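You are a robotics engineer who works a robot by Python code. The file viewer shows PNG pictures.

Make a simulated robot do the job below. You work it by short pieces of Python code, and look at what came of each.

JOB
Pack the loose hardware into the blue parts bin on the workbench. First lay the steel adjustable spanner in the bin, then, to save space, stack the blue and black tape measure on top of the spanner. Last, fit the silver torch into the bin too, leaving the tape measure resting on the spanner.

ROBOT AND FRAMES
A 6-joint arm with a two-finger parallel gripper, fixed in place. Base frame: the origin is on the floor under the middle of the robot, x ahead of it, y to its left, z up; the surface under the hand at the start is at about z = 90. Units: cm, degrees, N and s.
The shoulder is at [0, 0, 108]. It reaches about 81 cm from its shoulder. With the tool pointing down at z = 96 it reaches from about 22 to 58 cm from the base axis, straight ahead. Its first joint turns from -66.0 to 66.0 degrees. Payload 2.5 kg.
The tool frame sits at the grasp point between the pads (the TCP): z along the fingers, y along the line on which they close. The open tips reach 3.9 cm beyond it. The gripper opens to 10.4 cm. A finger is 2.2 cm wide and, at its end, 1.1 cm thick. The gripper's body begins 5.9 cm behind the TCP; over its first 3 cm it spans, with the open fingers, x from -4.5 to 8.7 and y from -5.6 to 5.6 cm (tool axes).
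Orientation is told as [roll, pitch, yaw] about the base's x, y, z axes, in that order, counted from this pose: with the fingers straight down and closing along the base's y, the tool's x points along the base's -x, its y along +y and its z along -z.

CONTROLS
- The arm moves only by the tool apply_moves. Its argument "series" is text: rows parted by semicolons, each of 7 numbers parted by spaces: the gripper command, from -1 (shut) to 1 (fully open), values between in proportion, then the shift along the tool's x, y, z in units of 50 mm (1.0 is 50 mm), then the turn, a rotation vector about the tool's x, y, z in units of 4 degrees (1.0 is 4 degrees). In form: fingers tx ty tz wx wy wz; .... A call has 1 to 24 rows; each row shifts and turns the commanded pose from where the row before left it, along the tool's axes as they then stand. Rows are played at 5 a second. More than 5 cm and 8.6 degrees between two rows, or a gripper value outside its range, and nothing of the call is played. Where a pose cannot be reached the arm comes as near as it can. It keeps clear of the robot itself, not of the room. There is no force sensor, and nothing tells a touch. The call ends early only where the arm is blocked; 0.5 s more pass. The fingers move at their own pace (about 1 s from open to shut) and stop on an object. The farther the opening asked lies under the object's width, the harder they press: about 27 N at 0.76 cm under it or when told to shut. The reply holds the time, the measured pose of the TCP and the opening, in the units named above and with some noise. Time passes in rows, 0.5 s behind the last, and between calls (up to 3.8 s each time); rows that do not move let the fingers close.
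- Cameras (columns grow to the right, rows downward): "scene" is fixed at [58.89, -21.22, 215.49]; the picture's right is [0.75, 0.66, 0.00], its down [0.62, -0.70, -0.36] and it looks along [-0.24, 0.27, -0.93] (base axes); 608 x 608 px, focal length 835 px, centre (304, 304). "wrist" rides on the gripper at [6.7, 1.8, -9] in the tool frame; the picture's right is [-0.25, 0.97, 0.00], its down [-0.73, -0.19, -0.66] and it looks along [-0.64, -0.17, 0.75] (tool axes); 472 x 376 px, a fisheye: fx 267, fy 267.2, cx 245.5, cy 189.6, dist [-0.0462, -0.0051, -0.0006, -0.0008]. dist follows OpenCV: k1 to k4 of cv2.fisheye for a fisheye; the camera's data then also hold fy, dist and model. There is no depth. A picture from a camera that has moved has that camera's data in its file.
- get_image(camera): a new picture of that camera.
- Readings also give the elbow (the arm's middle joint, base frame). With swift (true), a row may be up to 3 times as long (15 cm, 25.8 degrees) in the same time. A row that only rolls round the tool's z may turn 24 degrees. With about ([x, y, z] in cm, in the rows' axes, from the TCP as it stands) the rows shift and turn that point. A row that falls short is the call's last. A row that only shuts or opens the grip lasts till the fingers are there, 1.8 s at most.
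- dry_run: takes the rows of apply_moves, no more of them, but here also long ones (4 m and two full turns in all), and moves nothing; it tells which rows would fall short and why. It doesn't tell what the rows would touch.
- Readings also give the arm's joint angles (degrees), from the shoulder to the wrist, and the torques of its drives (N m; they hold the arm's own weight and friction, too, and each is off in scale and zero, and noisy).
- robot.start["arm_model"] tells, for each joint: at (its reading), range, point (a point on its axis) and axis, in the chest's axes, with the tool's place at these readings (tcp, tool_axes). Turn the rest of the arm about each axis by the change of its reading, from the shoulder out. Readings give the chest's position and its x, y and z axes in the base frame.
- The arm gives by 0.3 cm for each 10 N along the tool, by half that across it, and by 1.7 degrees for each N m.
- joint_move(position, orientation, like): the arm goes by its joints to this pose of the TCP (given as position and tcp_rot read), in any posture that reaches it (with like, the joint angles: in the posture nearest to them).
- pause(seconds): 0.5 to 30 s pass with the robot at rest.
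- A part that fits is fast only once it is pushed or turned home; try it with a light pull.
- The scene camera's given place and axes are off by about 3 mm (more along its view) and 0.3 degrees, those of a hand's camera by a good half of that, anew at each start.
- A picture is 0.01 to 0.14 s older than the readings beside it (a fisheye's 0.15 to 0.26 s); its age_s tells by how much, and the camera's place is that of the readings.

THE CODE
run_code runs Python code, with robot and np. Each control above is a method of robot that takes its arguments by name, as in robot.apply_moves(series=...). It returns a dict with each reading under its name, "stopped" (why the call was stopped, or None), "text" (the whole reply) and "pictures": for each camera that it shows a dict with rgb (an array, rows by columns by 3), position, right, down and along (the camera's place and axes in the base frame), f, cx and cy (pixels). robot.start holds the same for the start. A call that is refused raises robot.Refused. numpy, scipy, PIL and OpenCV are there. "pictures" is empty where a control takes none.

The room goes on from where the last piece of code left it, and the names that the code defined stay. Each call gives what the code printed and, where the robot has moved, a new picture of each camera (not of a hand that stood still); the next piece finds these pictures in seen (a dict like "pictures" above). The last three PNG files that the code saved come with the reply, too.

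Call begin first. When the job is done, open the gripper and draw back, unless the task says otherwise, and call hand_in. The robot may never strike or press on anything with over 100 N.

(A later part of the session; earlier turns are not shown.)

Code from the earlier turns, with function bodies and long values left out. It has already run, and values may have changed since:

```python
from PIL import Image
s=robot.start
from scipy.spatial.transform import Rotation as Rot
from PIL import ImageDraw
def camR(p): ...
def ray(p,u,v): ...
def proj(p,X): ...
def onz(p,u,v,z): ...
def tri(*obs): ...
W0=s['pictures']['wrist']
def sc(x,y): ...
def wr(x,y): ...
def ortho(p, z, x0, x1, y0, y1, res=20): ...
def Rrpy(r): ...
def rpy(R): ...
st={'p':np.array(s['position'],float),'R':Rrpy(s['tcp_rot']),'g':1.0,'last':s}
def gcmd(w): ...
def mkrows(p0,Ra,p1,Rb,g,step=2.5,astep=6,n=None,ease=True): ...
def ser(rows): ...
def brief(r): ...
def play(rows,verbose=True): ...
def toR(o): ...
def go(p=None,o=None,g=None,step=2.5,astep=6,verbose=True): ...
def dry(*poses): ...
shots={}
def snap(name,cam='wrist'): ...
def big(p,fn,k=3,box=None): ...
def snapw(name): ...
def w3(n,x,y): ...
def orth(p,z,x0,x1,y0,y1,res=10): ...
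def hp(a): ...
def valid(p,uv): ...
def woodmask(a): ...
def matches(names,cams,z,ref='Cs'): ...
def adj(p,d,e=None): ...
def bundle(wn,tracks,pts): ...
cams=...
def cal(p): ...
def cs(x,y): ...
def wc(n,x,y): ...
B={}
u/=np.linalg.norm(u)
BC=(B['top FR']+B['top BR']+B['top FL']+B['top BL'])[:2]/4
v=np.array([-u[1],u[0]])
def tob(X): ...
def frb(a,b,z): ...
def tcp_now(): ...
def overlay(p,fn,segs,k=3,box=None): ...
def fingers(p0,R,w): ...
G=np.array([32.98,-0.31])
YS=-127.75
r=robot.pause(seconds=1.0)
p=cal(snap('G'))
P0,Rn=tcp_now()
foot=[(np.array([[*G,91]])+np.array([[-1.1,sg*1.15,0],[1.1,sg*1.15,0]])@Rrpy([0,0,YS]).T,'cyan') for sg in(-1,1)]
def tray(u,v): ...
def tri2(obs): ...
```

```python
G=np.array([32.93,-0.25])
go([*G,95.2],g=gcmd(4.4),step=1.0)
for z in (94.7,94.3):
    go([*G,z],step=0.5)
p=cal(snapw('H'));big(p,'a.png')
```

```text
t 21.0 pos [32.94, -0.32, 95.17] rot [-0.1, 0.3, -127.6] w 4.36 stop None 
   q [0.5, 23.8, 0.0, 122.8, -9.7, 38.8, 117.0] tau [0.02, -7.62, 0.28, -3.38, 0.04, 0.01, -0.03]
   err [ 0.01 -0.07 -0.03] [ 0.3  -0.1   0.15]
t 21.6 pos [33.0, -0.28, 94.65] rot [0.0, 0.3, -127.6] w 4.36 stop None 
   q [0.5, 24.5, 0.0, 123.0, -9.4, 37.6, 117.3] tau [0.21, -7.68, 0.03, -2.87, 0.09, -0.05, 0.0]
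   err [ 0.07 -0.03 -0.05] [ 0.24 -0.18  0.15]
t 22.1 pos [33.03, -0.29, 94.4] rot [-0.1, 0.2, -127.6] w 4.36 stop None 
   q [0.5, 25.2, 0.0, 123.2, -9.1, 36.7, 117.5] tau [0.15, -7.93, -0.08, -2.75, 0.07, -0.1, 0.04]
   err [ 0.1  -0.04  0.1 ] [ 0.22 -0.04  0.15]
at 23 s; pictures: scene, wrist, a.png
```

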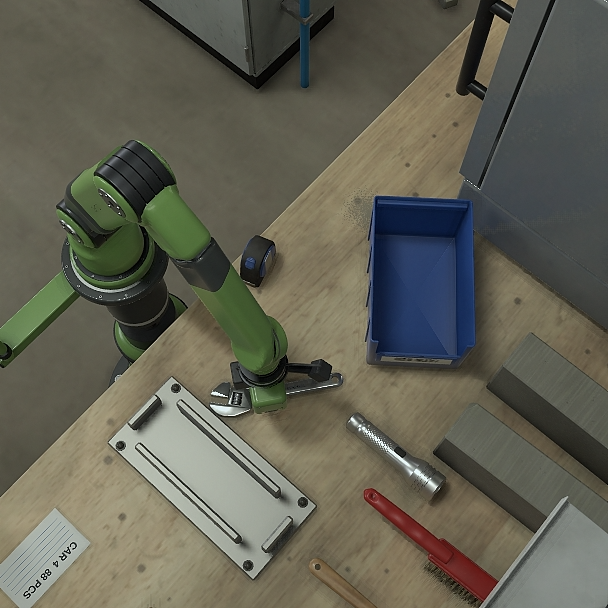

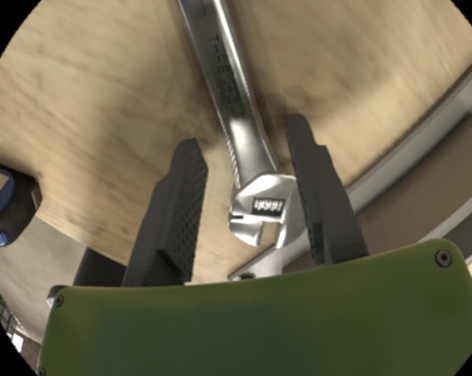

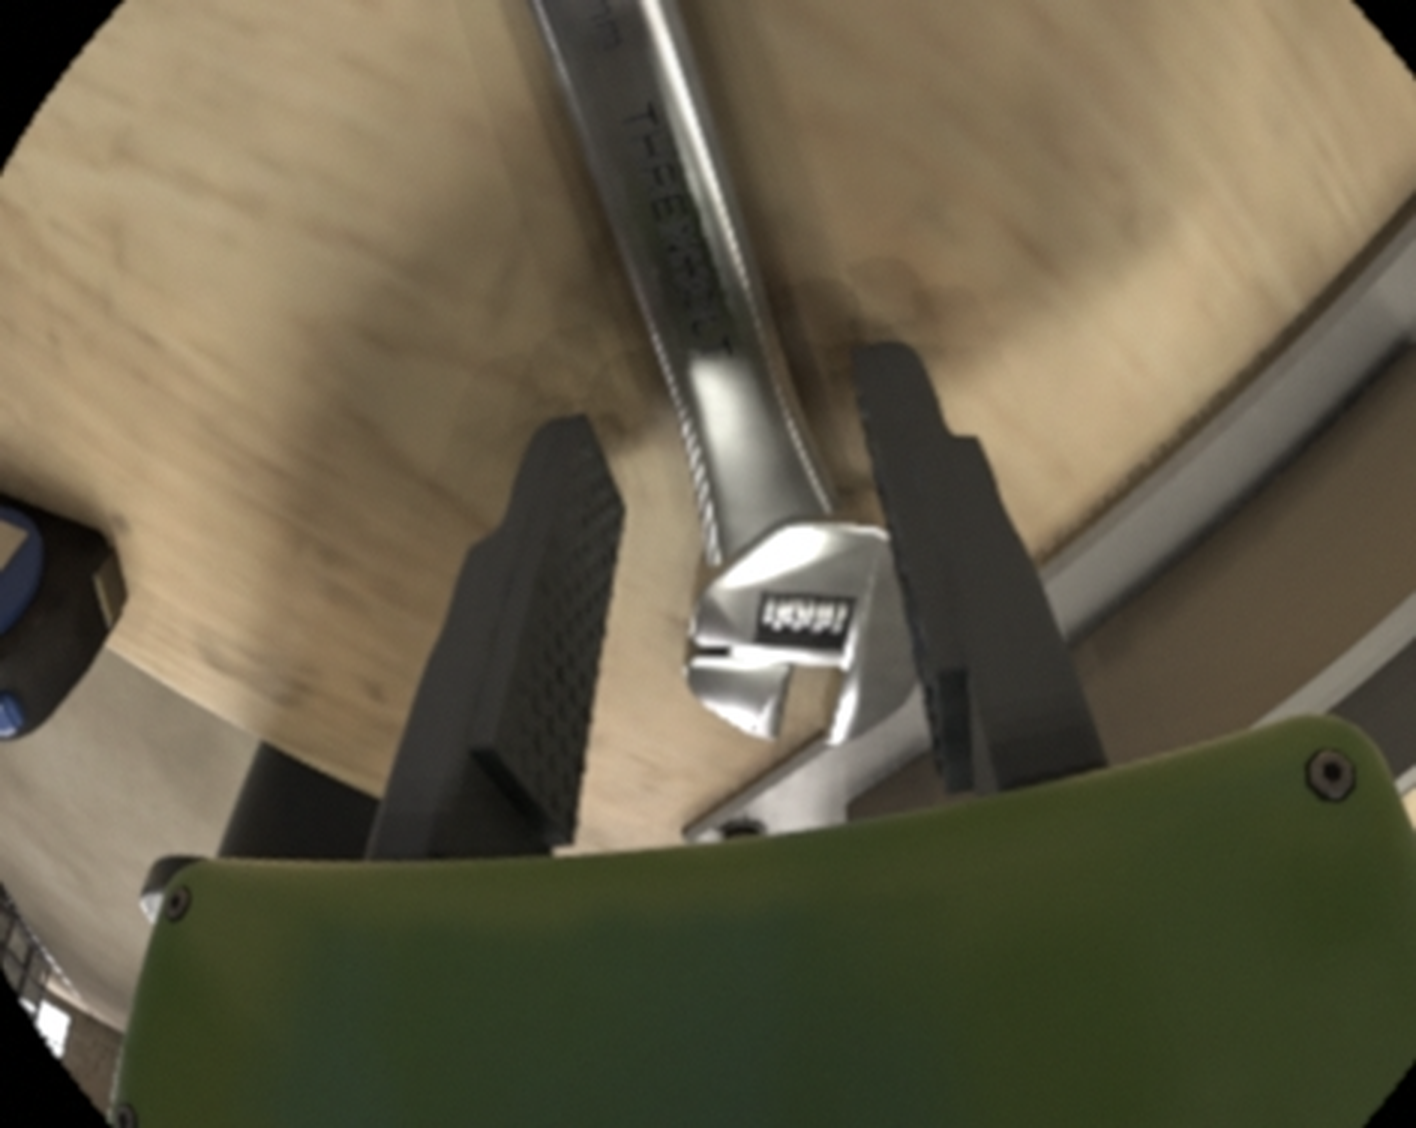

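```python
def avg(n=3):
    rs=[robot.pause(seconds=0.5) for _ in range(n)];st['last']=rs[-1]
    return np.mean([r['position'] for r in rs],0),np.mean([r['joint torques'] for r in rs],0)
pp,t0=avg();print(pp,t0)
for z in (94.15,94.0,93.85):
    go([*G,z],step=0.5,verbose=False);pp,t=avg();print(z,pp,t)
    if t[1]-t0[1]>0.9: break
```

```text
[33.05 -0.28 94.43] [ 0.09 -8.1   0.04 -3.    0.05 -0.03 -0.01]
94.15 [32.96 -0.24 94.16] [ 0.13 -8.09  0.07 -2.91  0.02 -0.05 -0.02]
94.0 [32.97 -0.22 94.06] [ 0.05 -8.14  0.1  -2.94  0.04 -0.02  0.01]
93.85 [33.05 -0.36 93.7 ] [ 0.18 -8.2   0.03 -2.95  0.04 -0.01 -0.04]
at 30 s; pictures: scene, wrist
```

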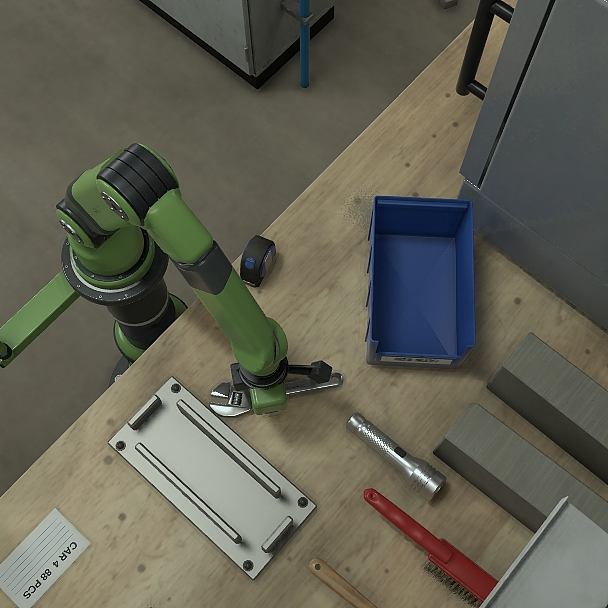

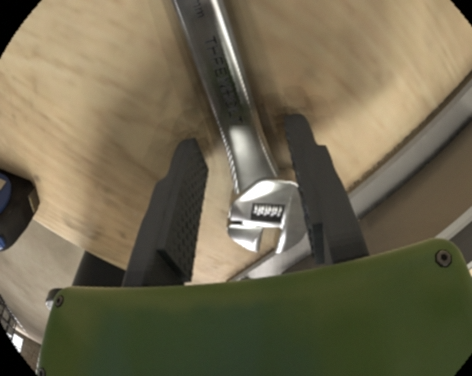

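```python
for z in (93.7,93.55,93.4,93.25):
    go([*G,z],step=0.5,verbose=False);pp,t=avg();print(z,pp,t)
    if t[1]-t0[1]>0.6: break
big(snap('H2'),'a.png')
```

```text
93.7 [33.01 -0.28 93.69] [ 0.12 -8.08  0.09 -2.93  0.04 -0.03  0.  ]
93.55 [33.09 -0.18 93.42] [-0.   -8.27  0.13 -2.98  0.03 -0.03  0.  ]
93.4 [33.21 -0.29 93.36] [ 0.15 -8.2   0.03 -3.03  0.04 -0.03 -0.01]
93.25 [33.07 -0.24 93.29] [ 0.17 -8.21  0.2  -2.95  0.03 -0.04 -0.01]
at 38 s; pictures: scene, wrist, a.png
```

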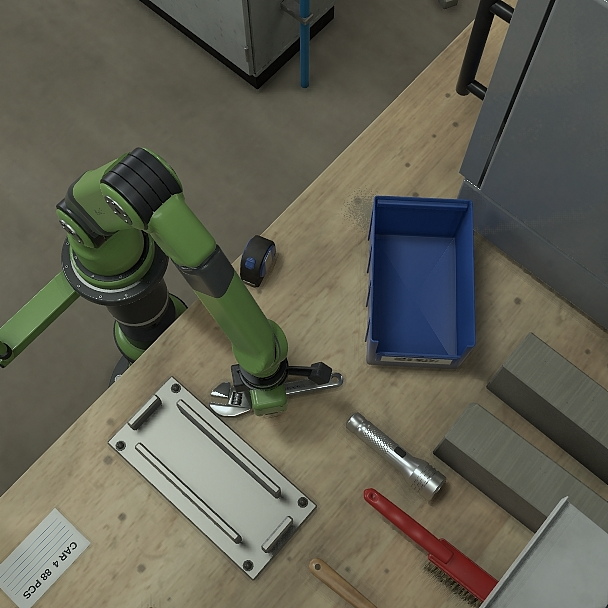

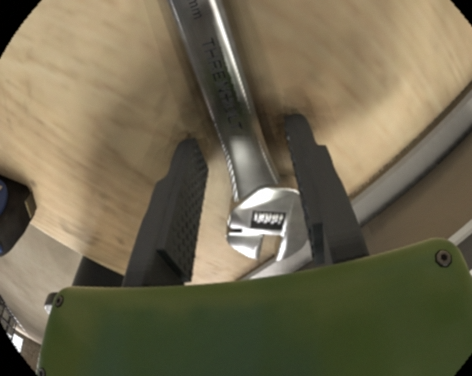

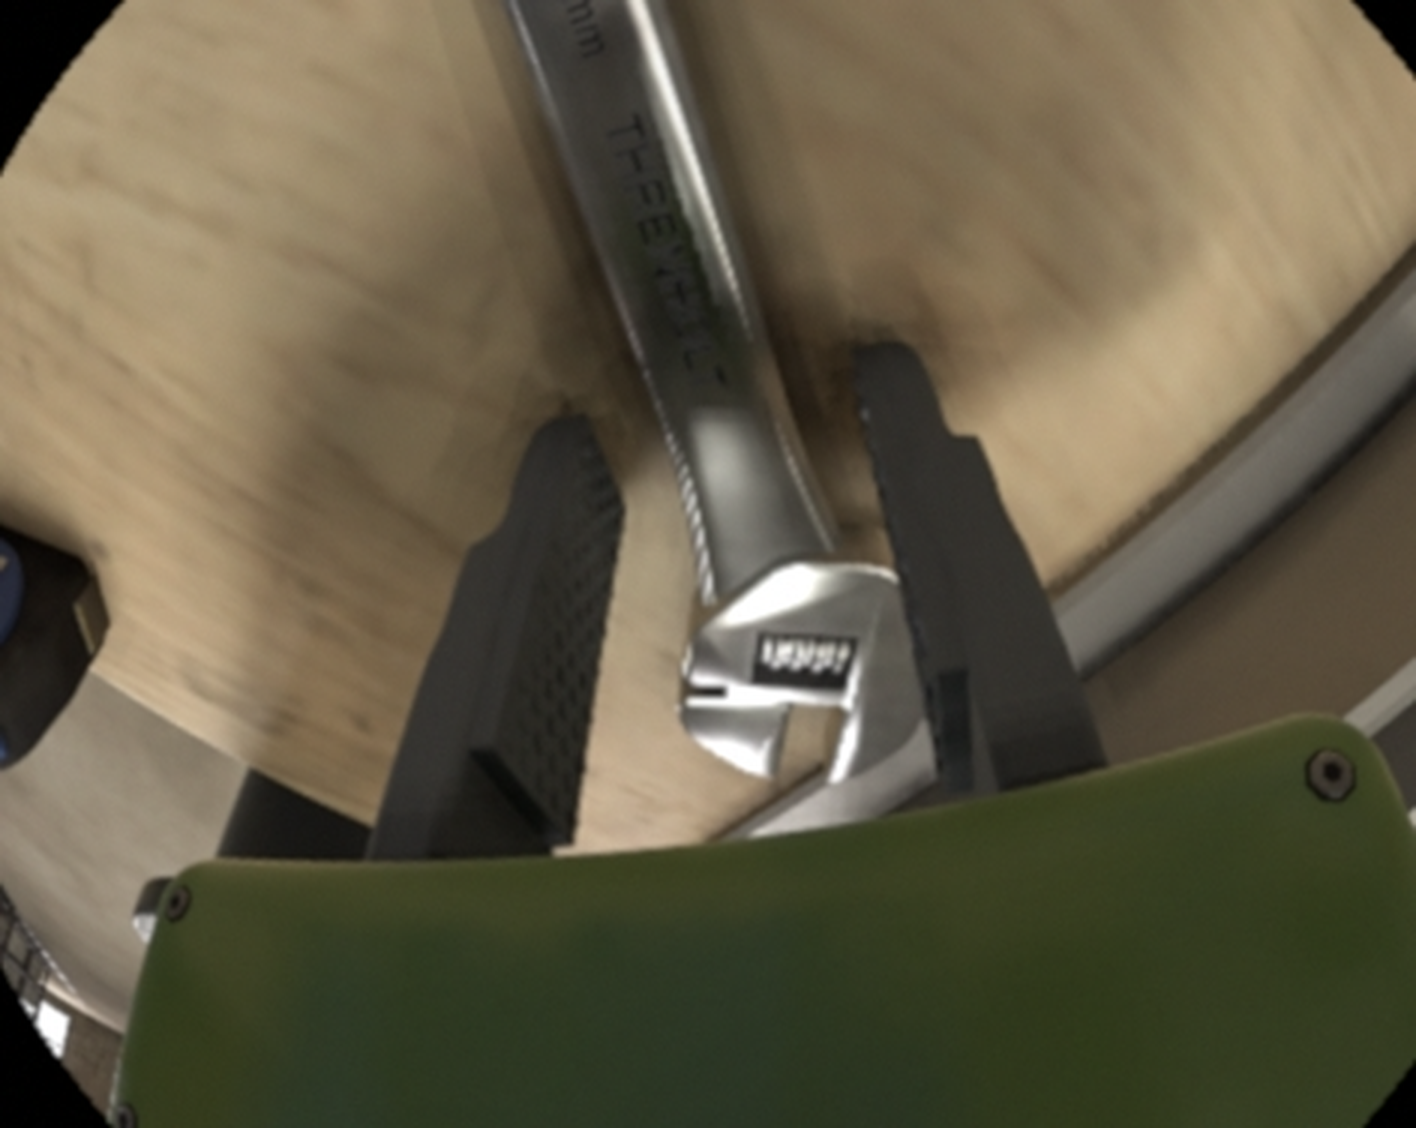

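```python
for z in (93.1,92.95,92.8):
    go([*G,z],step=0.5,verbose=False);pp,t=avg();print(z,pp,t)
    if t[1]-t0[1]>0.5: break
big(snap('H3'),'a.png')
```

```text
93.1 [33.03 -0.13 92.99] [ 0.21 -8.33  0.13 -2.82  0.04 -0.03 -0.01]
92.95 [33.12 -0.33 92.77] [ 0.11 -8.23  0.06 -2.84  0.04 -0.03 -0.  ]
92.8 [33.1  -0.35 92.84] [ 0.16 -7.67  0.15 -2.3   0.03  0.09 -0.01]
at 44 s; pictures: scene, wrist, a.png
```

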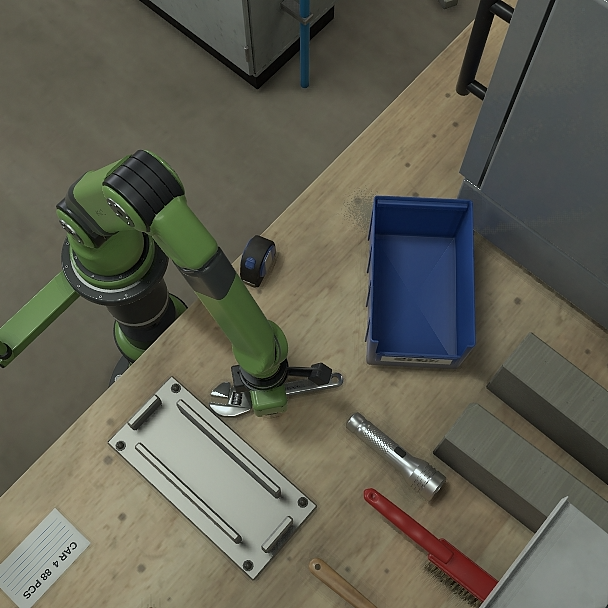

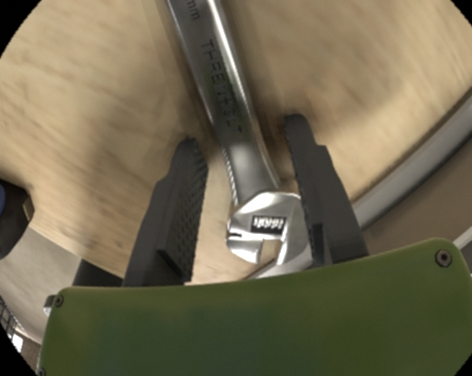

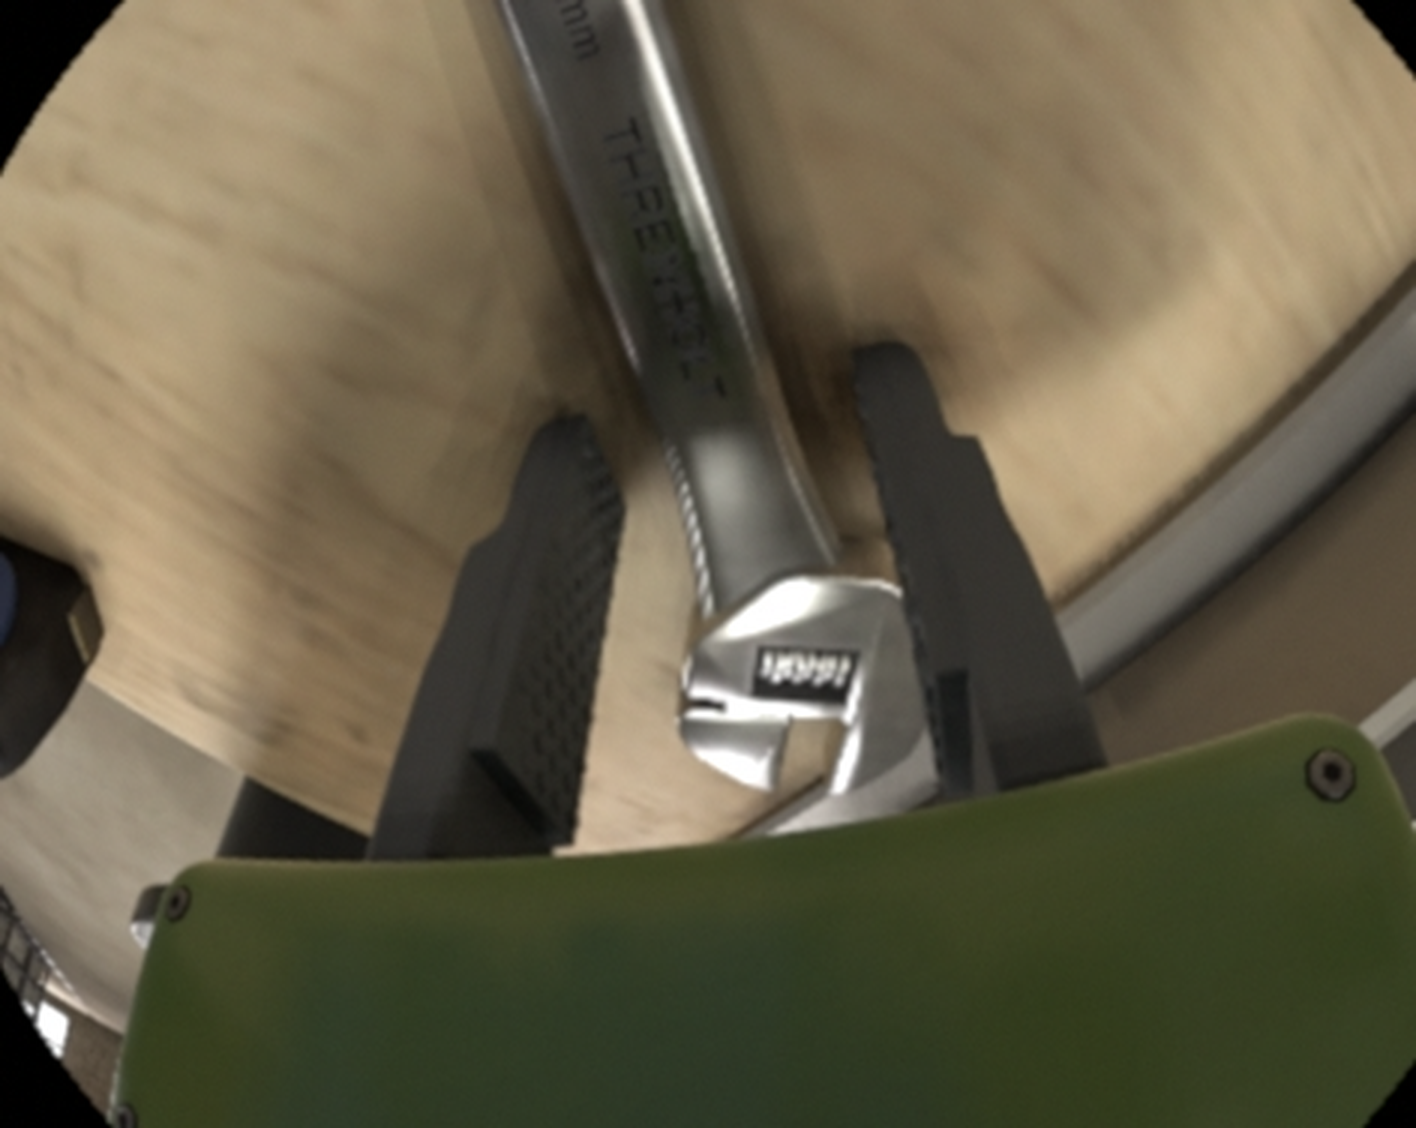

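```python
go([*G,93.1],step=0.5)
def ony(u,v,y):
    o,d=tray(u,v);return o+d*(y+0.19-o[1])/d[1]
for nm,L in {'near L':[((452,428),-5.19),((570,415),-2.485),((584,415),-2.18)],'far L':[((494,508),-5.19),((610,505),-2.485),((624,510),-2.18)],'near R':[((1010,296),5.19)],'base near L':[((320,703),-5.19),((466,738),-2.485),((488,748),-2.18)],'base far L':[((402,790),-5.19),((552,836),-2.485),((573,842),-2.18)]}.items():
    print(nm,[ony(*uv,y) for uv,y in L])
```

```text
t 44.6 pos [32.99, -0.14, 93.06] rot [0.1, 0.1, -127.7] w 4.36 stop None 
   q [0.5, 27.1, 0.0, 123.8, -8.3, 33.7, 118.3] tau [-0.21, -8.73, 0.03, -2.73, 0.0, 0.01, 0.0]
   err [ 0.06  0.11 -0.04] [ 0.02 -0.14  0.05]
near L [array([ 1.39, -5.  ,  6.56]), array([ 1.59, -2.29,  5.33]), array([ 1.64, -1.99,  5.08])]
far L [array([-0.53, -5.  ,  6.59]), array([-0.28, -2.29,  5.38]), array([-0.24, -1.99,  5.08])]
near R [array([0.82, 5.38, 7.93])]
base near L [array([ 1.39, -5.  ,  0.1 ]), array([ 1.67, -2.29, -0.98]), array([ 1.69, -1.99, -1.15])]
base far L [array([-0.62, -5.  ,  0.16]), array([-0.35, -2.29, -0.91]), array([-0.31, -1.99, -1.04])]
at 45 s; pictures: scene, wrist
```

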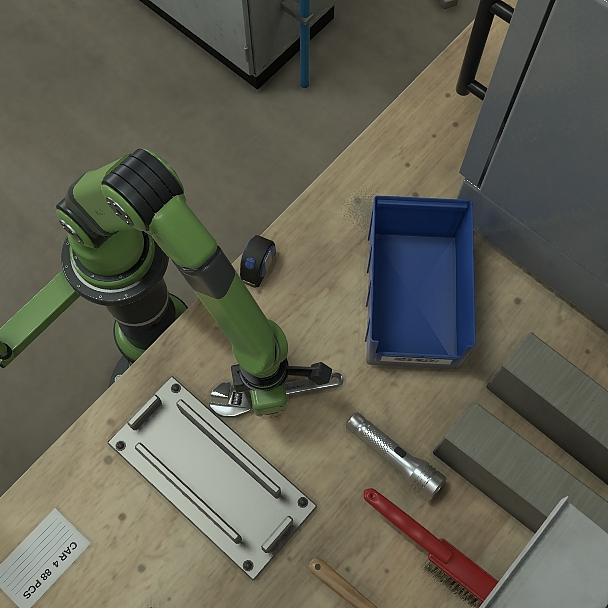

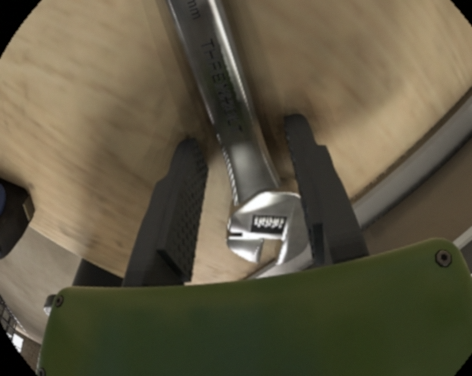

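```python
Rs=Rrpy(s['tcp_rot']);WT=dict(W0)
WT['position']=np.array([6.7,1.8,-9.]);
for k in('right','down','along'): WT[k]=Rs.T@np.array(W0[k])
WT=cal(WT);print(WT['position'],camR(WT))
def tray(u,v): return ray(WT,(u+.5)/3-.5,(v+.5)/3-.5)
def onx(u,v,x):
    o,d=tray(u,v);return o+d*(x-o[0])/d[0]
for nm,(xx,L) in {'near L':(1.1,[(452,428),(570,415),(584,415)]),'far L':(-1.1,[(494,508),(610,505),(624,510)]),'near R':(1.1,[(1010,296),(871,345),(853,352)]),'base near L':(1.1,[(320,703),(466,738),(488,748)]),'base far L':(-1.1,[(402,790),(552,836),(573,842)]),'base near R':(1.1,[(1184,541),(968,657),(938,670)])}.items():
    print(nm,[onx(*uv,xx) for uv in L])
go(g=gcmd(3.0));print(avg());big(snap('H4'),'a.png')
```

```text
[ 6.73  2.01 -9.08] [[-0.25  0.97 -0.  ]
 [-0.73 -0.19 -0.66]
 [-0.64 -0.16  0.75]]
near L [array([ 1.1 , -4.91,  3.21]), array([ 1.1 , -2.31,  2.37]), array([ 1.1 , -2.03,  2.23])]
far L [array([-1.1 , -5.13,  3.63]), array([-1.1 , -2.43,  2.75]), array([-1.1 , -2.12,  2.49])]
near R [array([1.1 , 5.36, 3.31]), array([1.1 , 2.74, 2.37]), array([1.1 , 2.44, 2.25])]
base near L [array([ 1.1 , -4.94, -3.38]), array([ 1.1 , -2.4 , -4.24]), array([ 1.1 , -2.09, -4.41])]
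base far L [array([-1.1 , -5.07, -3.21]), array([-1.1 , -2.41, -4.16]), array([-1.1 , -2.1 , -4.27])]
base near R [array([ 1.1 ,  5.39, -3.33]), array([ 1.1 ,  2.75, -4.25]), array([ 1.1 ,  2.45, -4.33])]
t 45.2 pos [32.98, -0.13, 93.06] rot [0.1, 0.1, -127.6] w 2.97 stop None 
   q [0.5, 27.1, 0.0, 123.8, -8.3, 33.7, 118.3] tau [-0.06, -8.06, 0.03, -2.94, 0.06, -0.02, 0.0]
   err [ 0.05  0.12 -0.04] [ 0.02 -0.14  0.15]
(array([32.99, -0.14, 93.06]), array([ 0.15, -8.17,  0.14, -2.78,  0.03, -0.04, -0.01]))
at 47 s; pictures: scene, wrist, a.png
```

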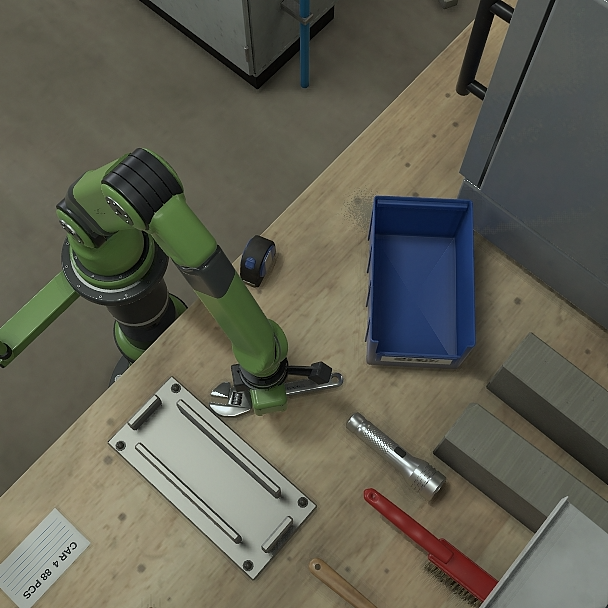

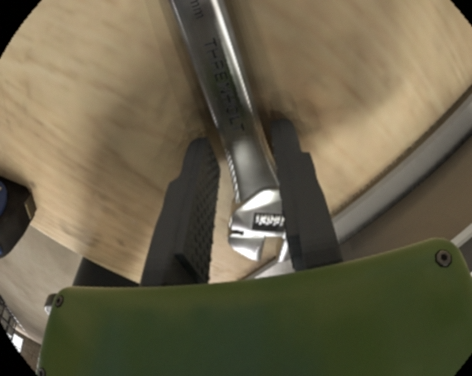

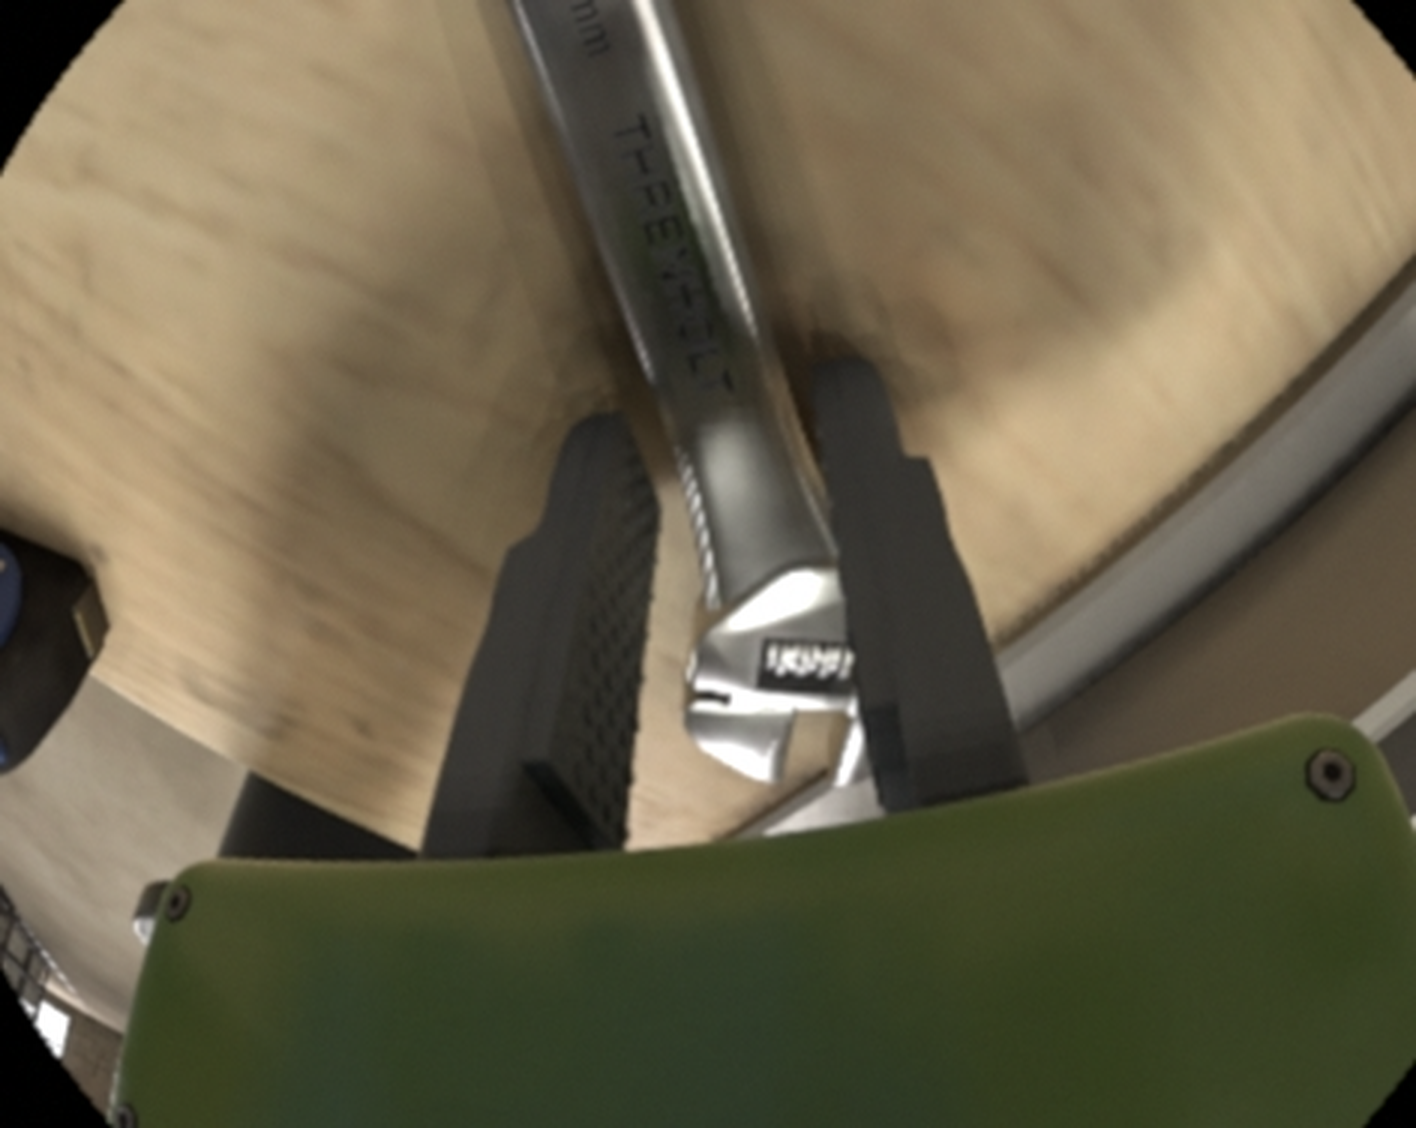

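```python
def tip(w): return 3.85-0.175*(10.38-w)
go([*G,93.0],g=gcmd(2.55));go([*G,92.65],step=0.5);print(avg(2))
go(g=-1);print(avg(2),st['last']['grip_width']);big(snap('H5'),'a.png')
go([G[0]+0.05,G[1]+0.15,93.6],step=0.4);go([G[0]+.3,G[1]+0.6,96.5],step=0.8);print(avg(3),st['last']['grip_width']);big(snap('H6'),'b.png')
```

```text
t 47.5 pos [33.18, -0.23, 92.93] rot [0.1, 0.2, -127.5] w 2.61 stop None 
   q [0.5, 27.4, 0.0, 123.5, -8.3, 33.7, 118.3] tau [-0.32, -8.44, 0.14, -3.21, -0.07, 0.02, 0.04]
   err [ 0.25  0.02 -0.07] [ 0.1  -0.2   0.25]
t 48.2 pos [33.13, -0.18, 92.53] rot [-0.1, 0.2, -127.7] w 2.61 stop None 
   q [0.5, 27.8, 0.0, 123.9, -8.1, 32.6, 118.6] tau [-0.21, -7.85, 0.14, -2.7, 0.02, 0.09, 0.05]
   err [ 0.2   0.07 -0.12] [ 0.22 -0.04  0.05]
(array([33.14, -0.18, 92.53]), array([ 0.2 , -8.25,  0.14, -2.63,  0.05,  0.01, -0.03]))
t 49.9 pos [33.14, -0.19, 92.52] rot [0.0, 0.1, -127.7] w 2.43 stop None 
   q [0.5, 27.9, 0.0, 123.9, -8.1, 32.6, 118.6] tau [0.16, -8.39, 0.1, -2.69, 0.03, 0.0, 0.0]
   err [ 0.21  0.06 -0.13] [ 0.08 -0.06  0.05]
(array([33.14, -0.19, 92.52]), array([ 0.14, -8.27,  0.12, -2.81,  0.01,  0.04,  0.01])) 2.43
t 52.2 pos [33.08, -0.02, 93.61] rot [0.0, 0.1, -127.6] w 2.43 stop None 
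   q [0.1, 26.3, 0.0, 123.4, -8.7, 35.1, 118.3] tau [0.18, -9.31, -0.03, -3.53, 0.07, 0.04, 0.0]
   err [0.1  0.08 0.01] [ 0.08 -0.06  0.15]
t 53.5 pos [33.5, 0.41, 96.57] rot [0.0, 0.1, -127.6] w 2.43 stop None 
   q [-0.7, 22.4, 0.0, 121.0, -10.8, 42.4, 117.1] tau [-0.05, -8.9, 0.05, -3.87, 0.04, 0.02, -0.01]
   err [0.27 0.06 0.07] [ 0.08 -0.06  0.15]
(array([33.49,  0.4 , 96.53]), array([ 0.18, -8.78,  0.17, -3.89,  0.04, -0.02, -0.01])) 2.43
at 55 s; pictures: scene, wrist, a.png, b.png
```

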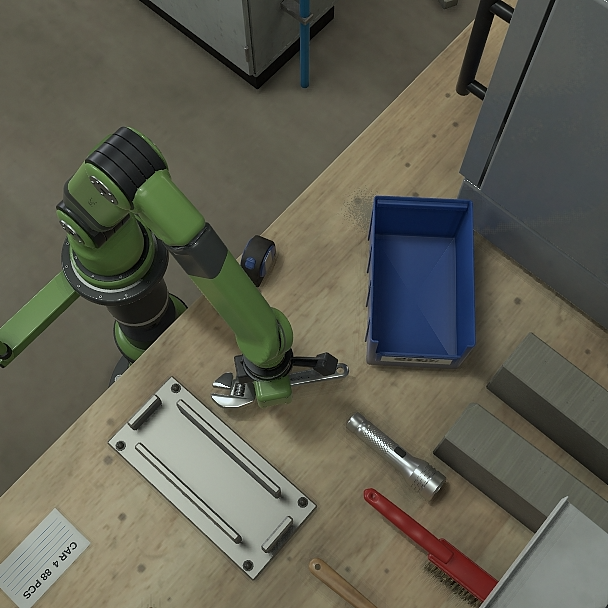

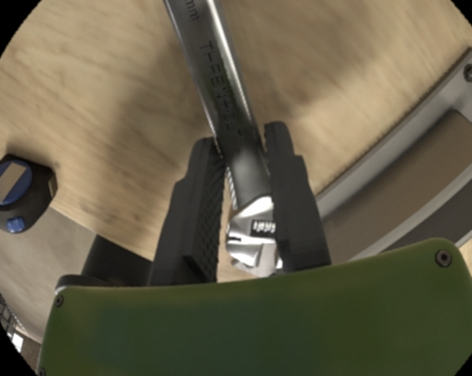

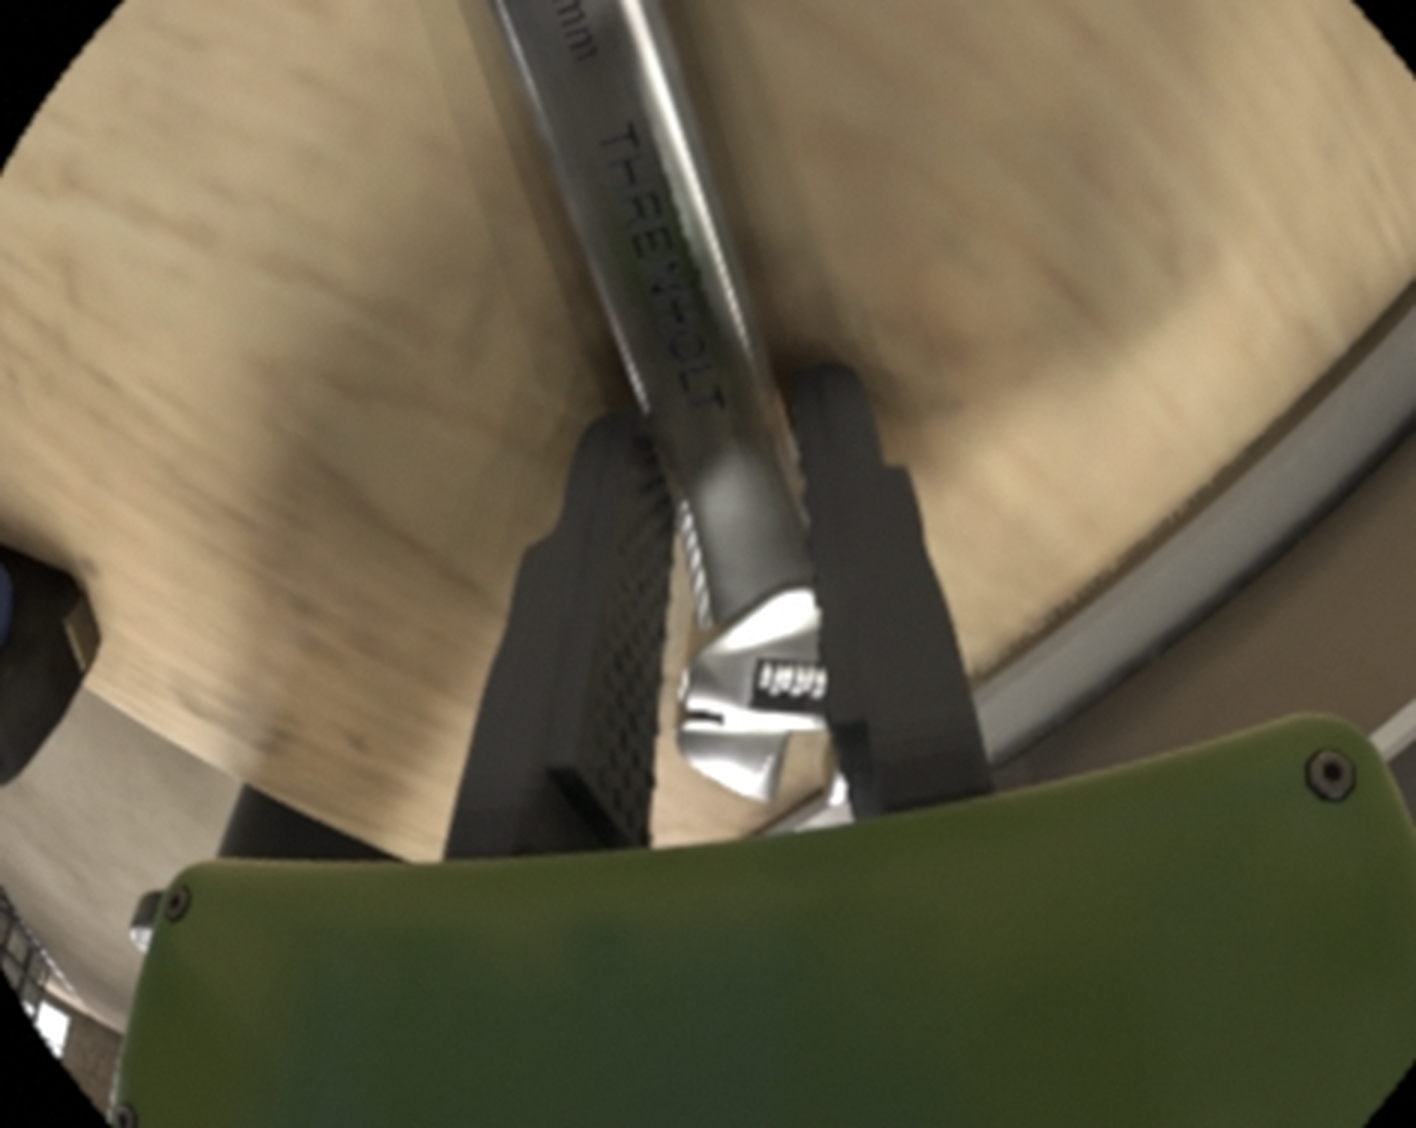

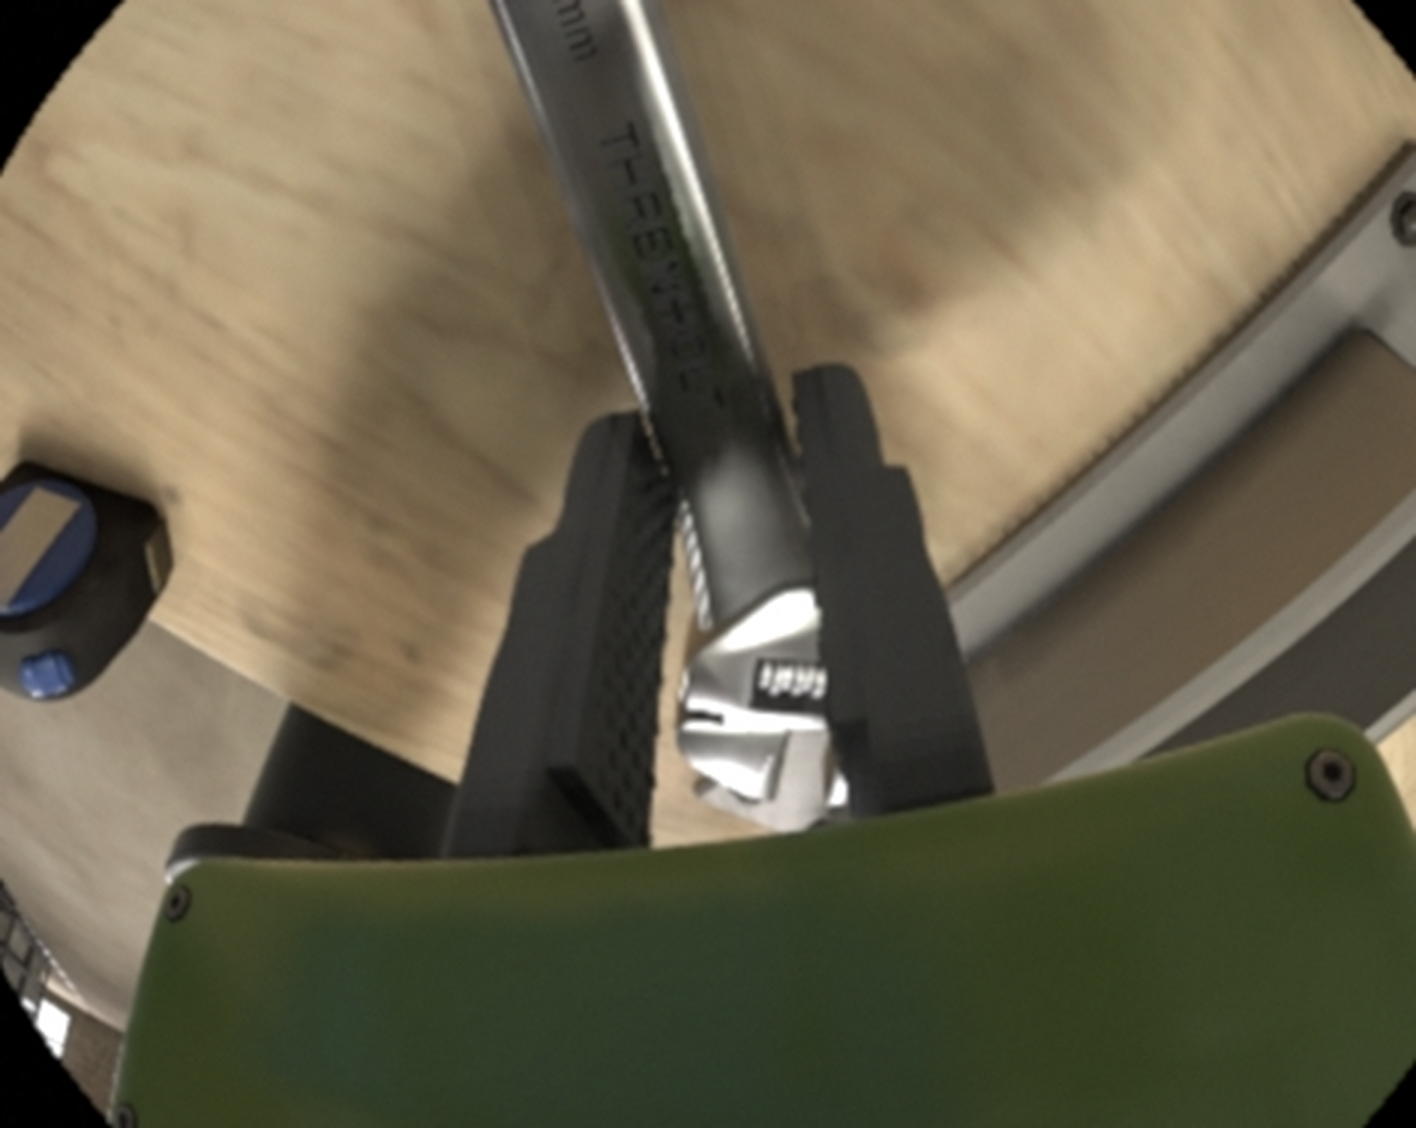

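```python
def resync(n=3):
    rs=[robot.pause(seconds=0.5) for _ in range(n)];st['last']=rs[-1]
    pp=np.mean([r['position'] for r in rs],0);R=Rot.from_matrix(np.array([Rrpy(r['tcp_rot']) for r in rs])).mean().as_matrix()
    print('resync',pp-st['p'],np.degrees(Rot.from_matrix(R@st['R'].T).as_rotvec()))
    st['p']=pp;st['R']=R
YB=-51.93
go([33.5,1,108.5],step=1.5)
go([37,13,108.5],[0,0,-85],step=1.5,astep=4)
go(frb(2.0,-0.6,108.5),[0,0,YB],step=1.5,astep=4)
resync()
def binsegs():
    top=[frb(a,b,102.5) for a,b in[(11.6,-7.3),(-11.6,-7.3),(-11.6,7.3),(11.6,7.3)]]
    fl=[frb(a,b,90.5) for a,b in[(10.9,-6.6),(-10.9,-6.6),(-10.9,6.6),(10.9,6.6),(10.9,-6.6)]]
    lip=[frb(11.5,-6.2,97),frb(11.5,6.2,97)]
    return [(top,'yellow'),(fl,'lime'),(lip,'orange')]
overlay(cal(snap('I')),'a.png',binsegs());overlay(cal(snap('Is','scene')),'b.png',binsegs(),6,(330,150,510,380))
```

```text
t 57.4 pos [33.59, 1.03, 108.42] rot [0.0, 0.1, -127.6] w 2.43 stop None 
   q [-1.8, 10.5, 0.0, 108.6, -19.7, 71.5, 109.5] tau [0.01, -8.2, 0.0, -5.35, -0.01, 0.05, -0.04]
   err [ 0.09  0.03 -0.08] [ 0.08 -0.06  0.15]
t 60.1 pos [37.24, 13.0, 108.28] rot [0.1, 0.0, -85.0] w 2.43 stop None 
   q [-19.3, 19.7, 0.0, 95.1, -21.7, 76.7, 82.6] tau [-0.4, -10.08, 0.16, -5.02, 0.11, -0.1, 0.03]
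   err [ 0.24  0.   -0.22] [ 0.01 -0.1   0.  ]
t 62.5 pos [40.86, 24.78, 108.73] rot [0.1, -0.1, -51.7] w 2.43 stop None 
   q [-31.3, 34.5, 0.0, 70.2, -26.4, 89.6, 56.7] tau [0.15, -13.39, 0.22, -5.19, 0.13, -0.09, 0.04]
   err [0.09 0.03 0.23] [-0.02 -0.14  0.23]
resync [ 0.08 -0.01  0.24] [0.   0.   0.03]
at 64 s; pictures: scene, wrist, a.png, b.png
```

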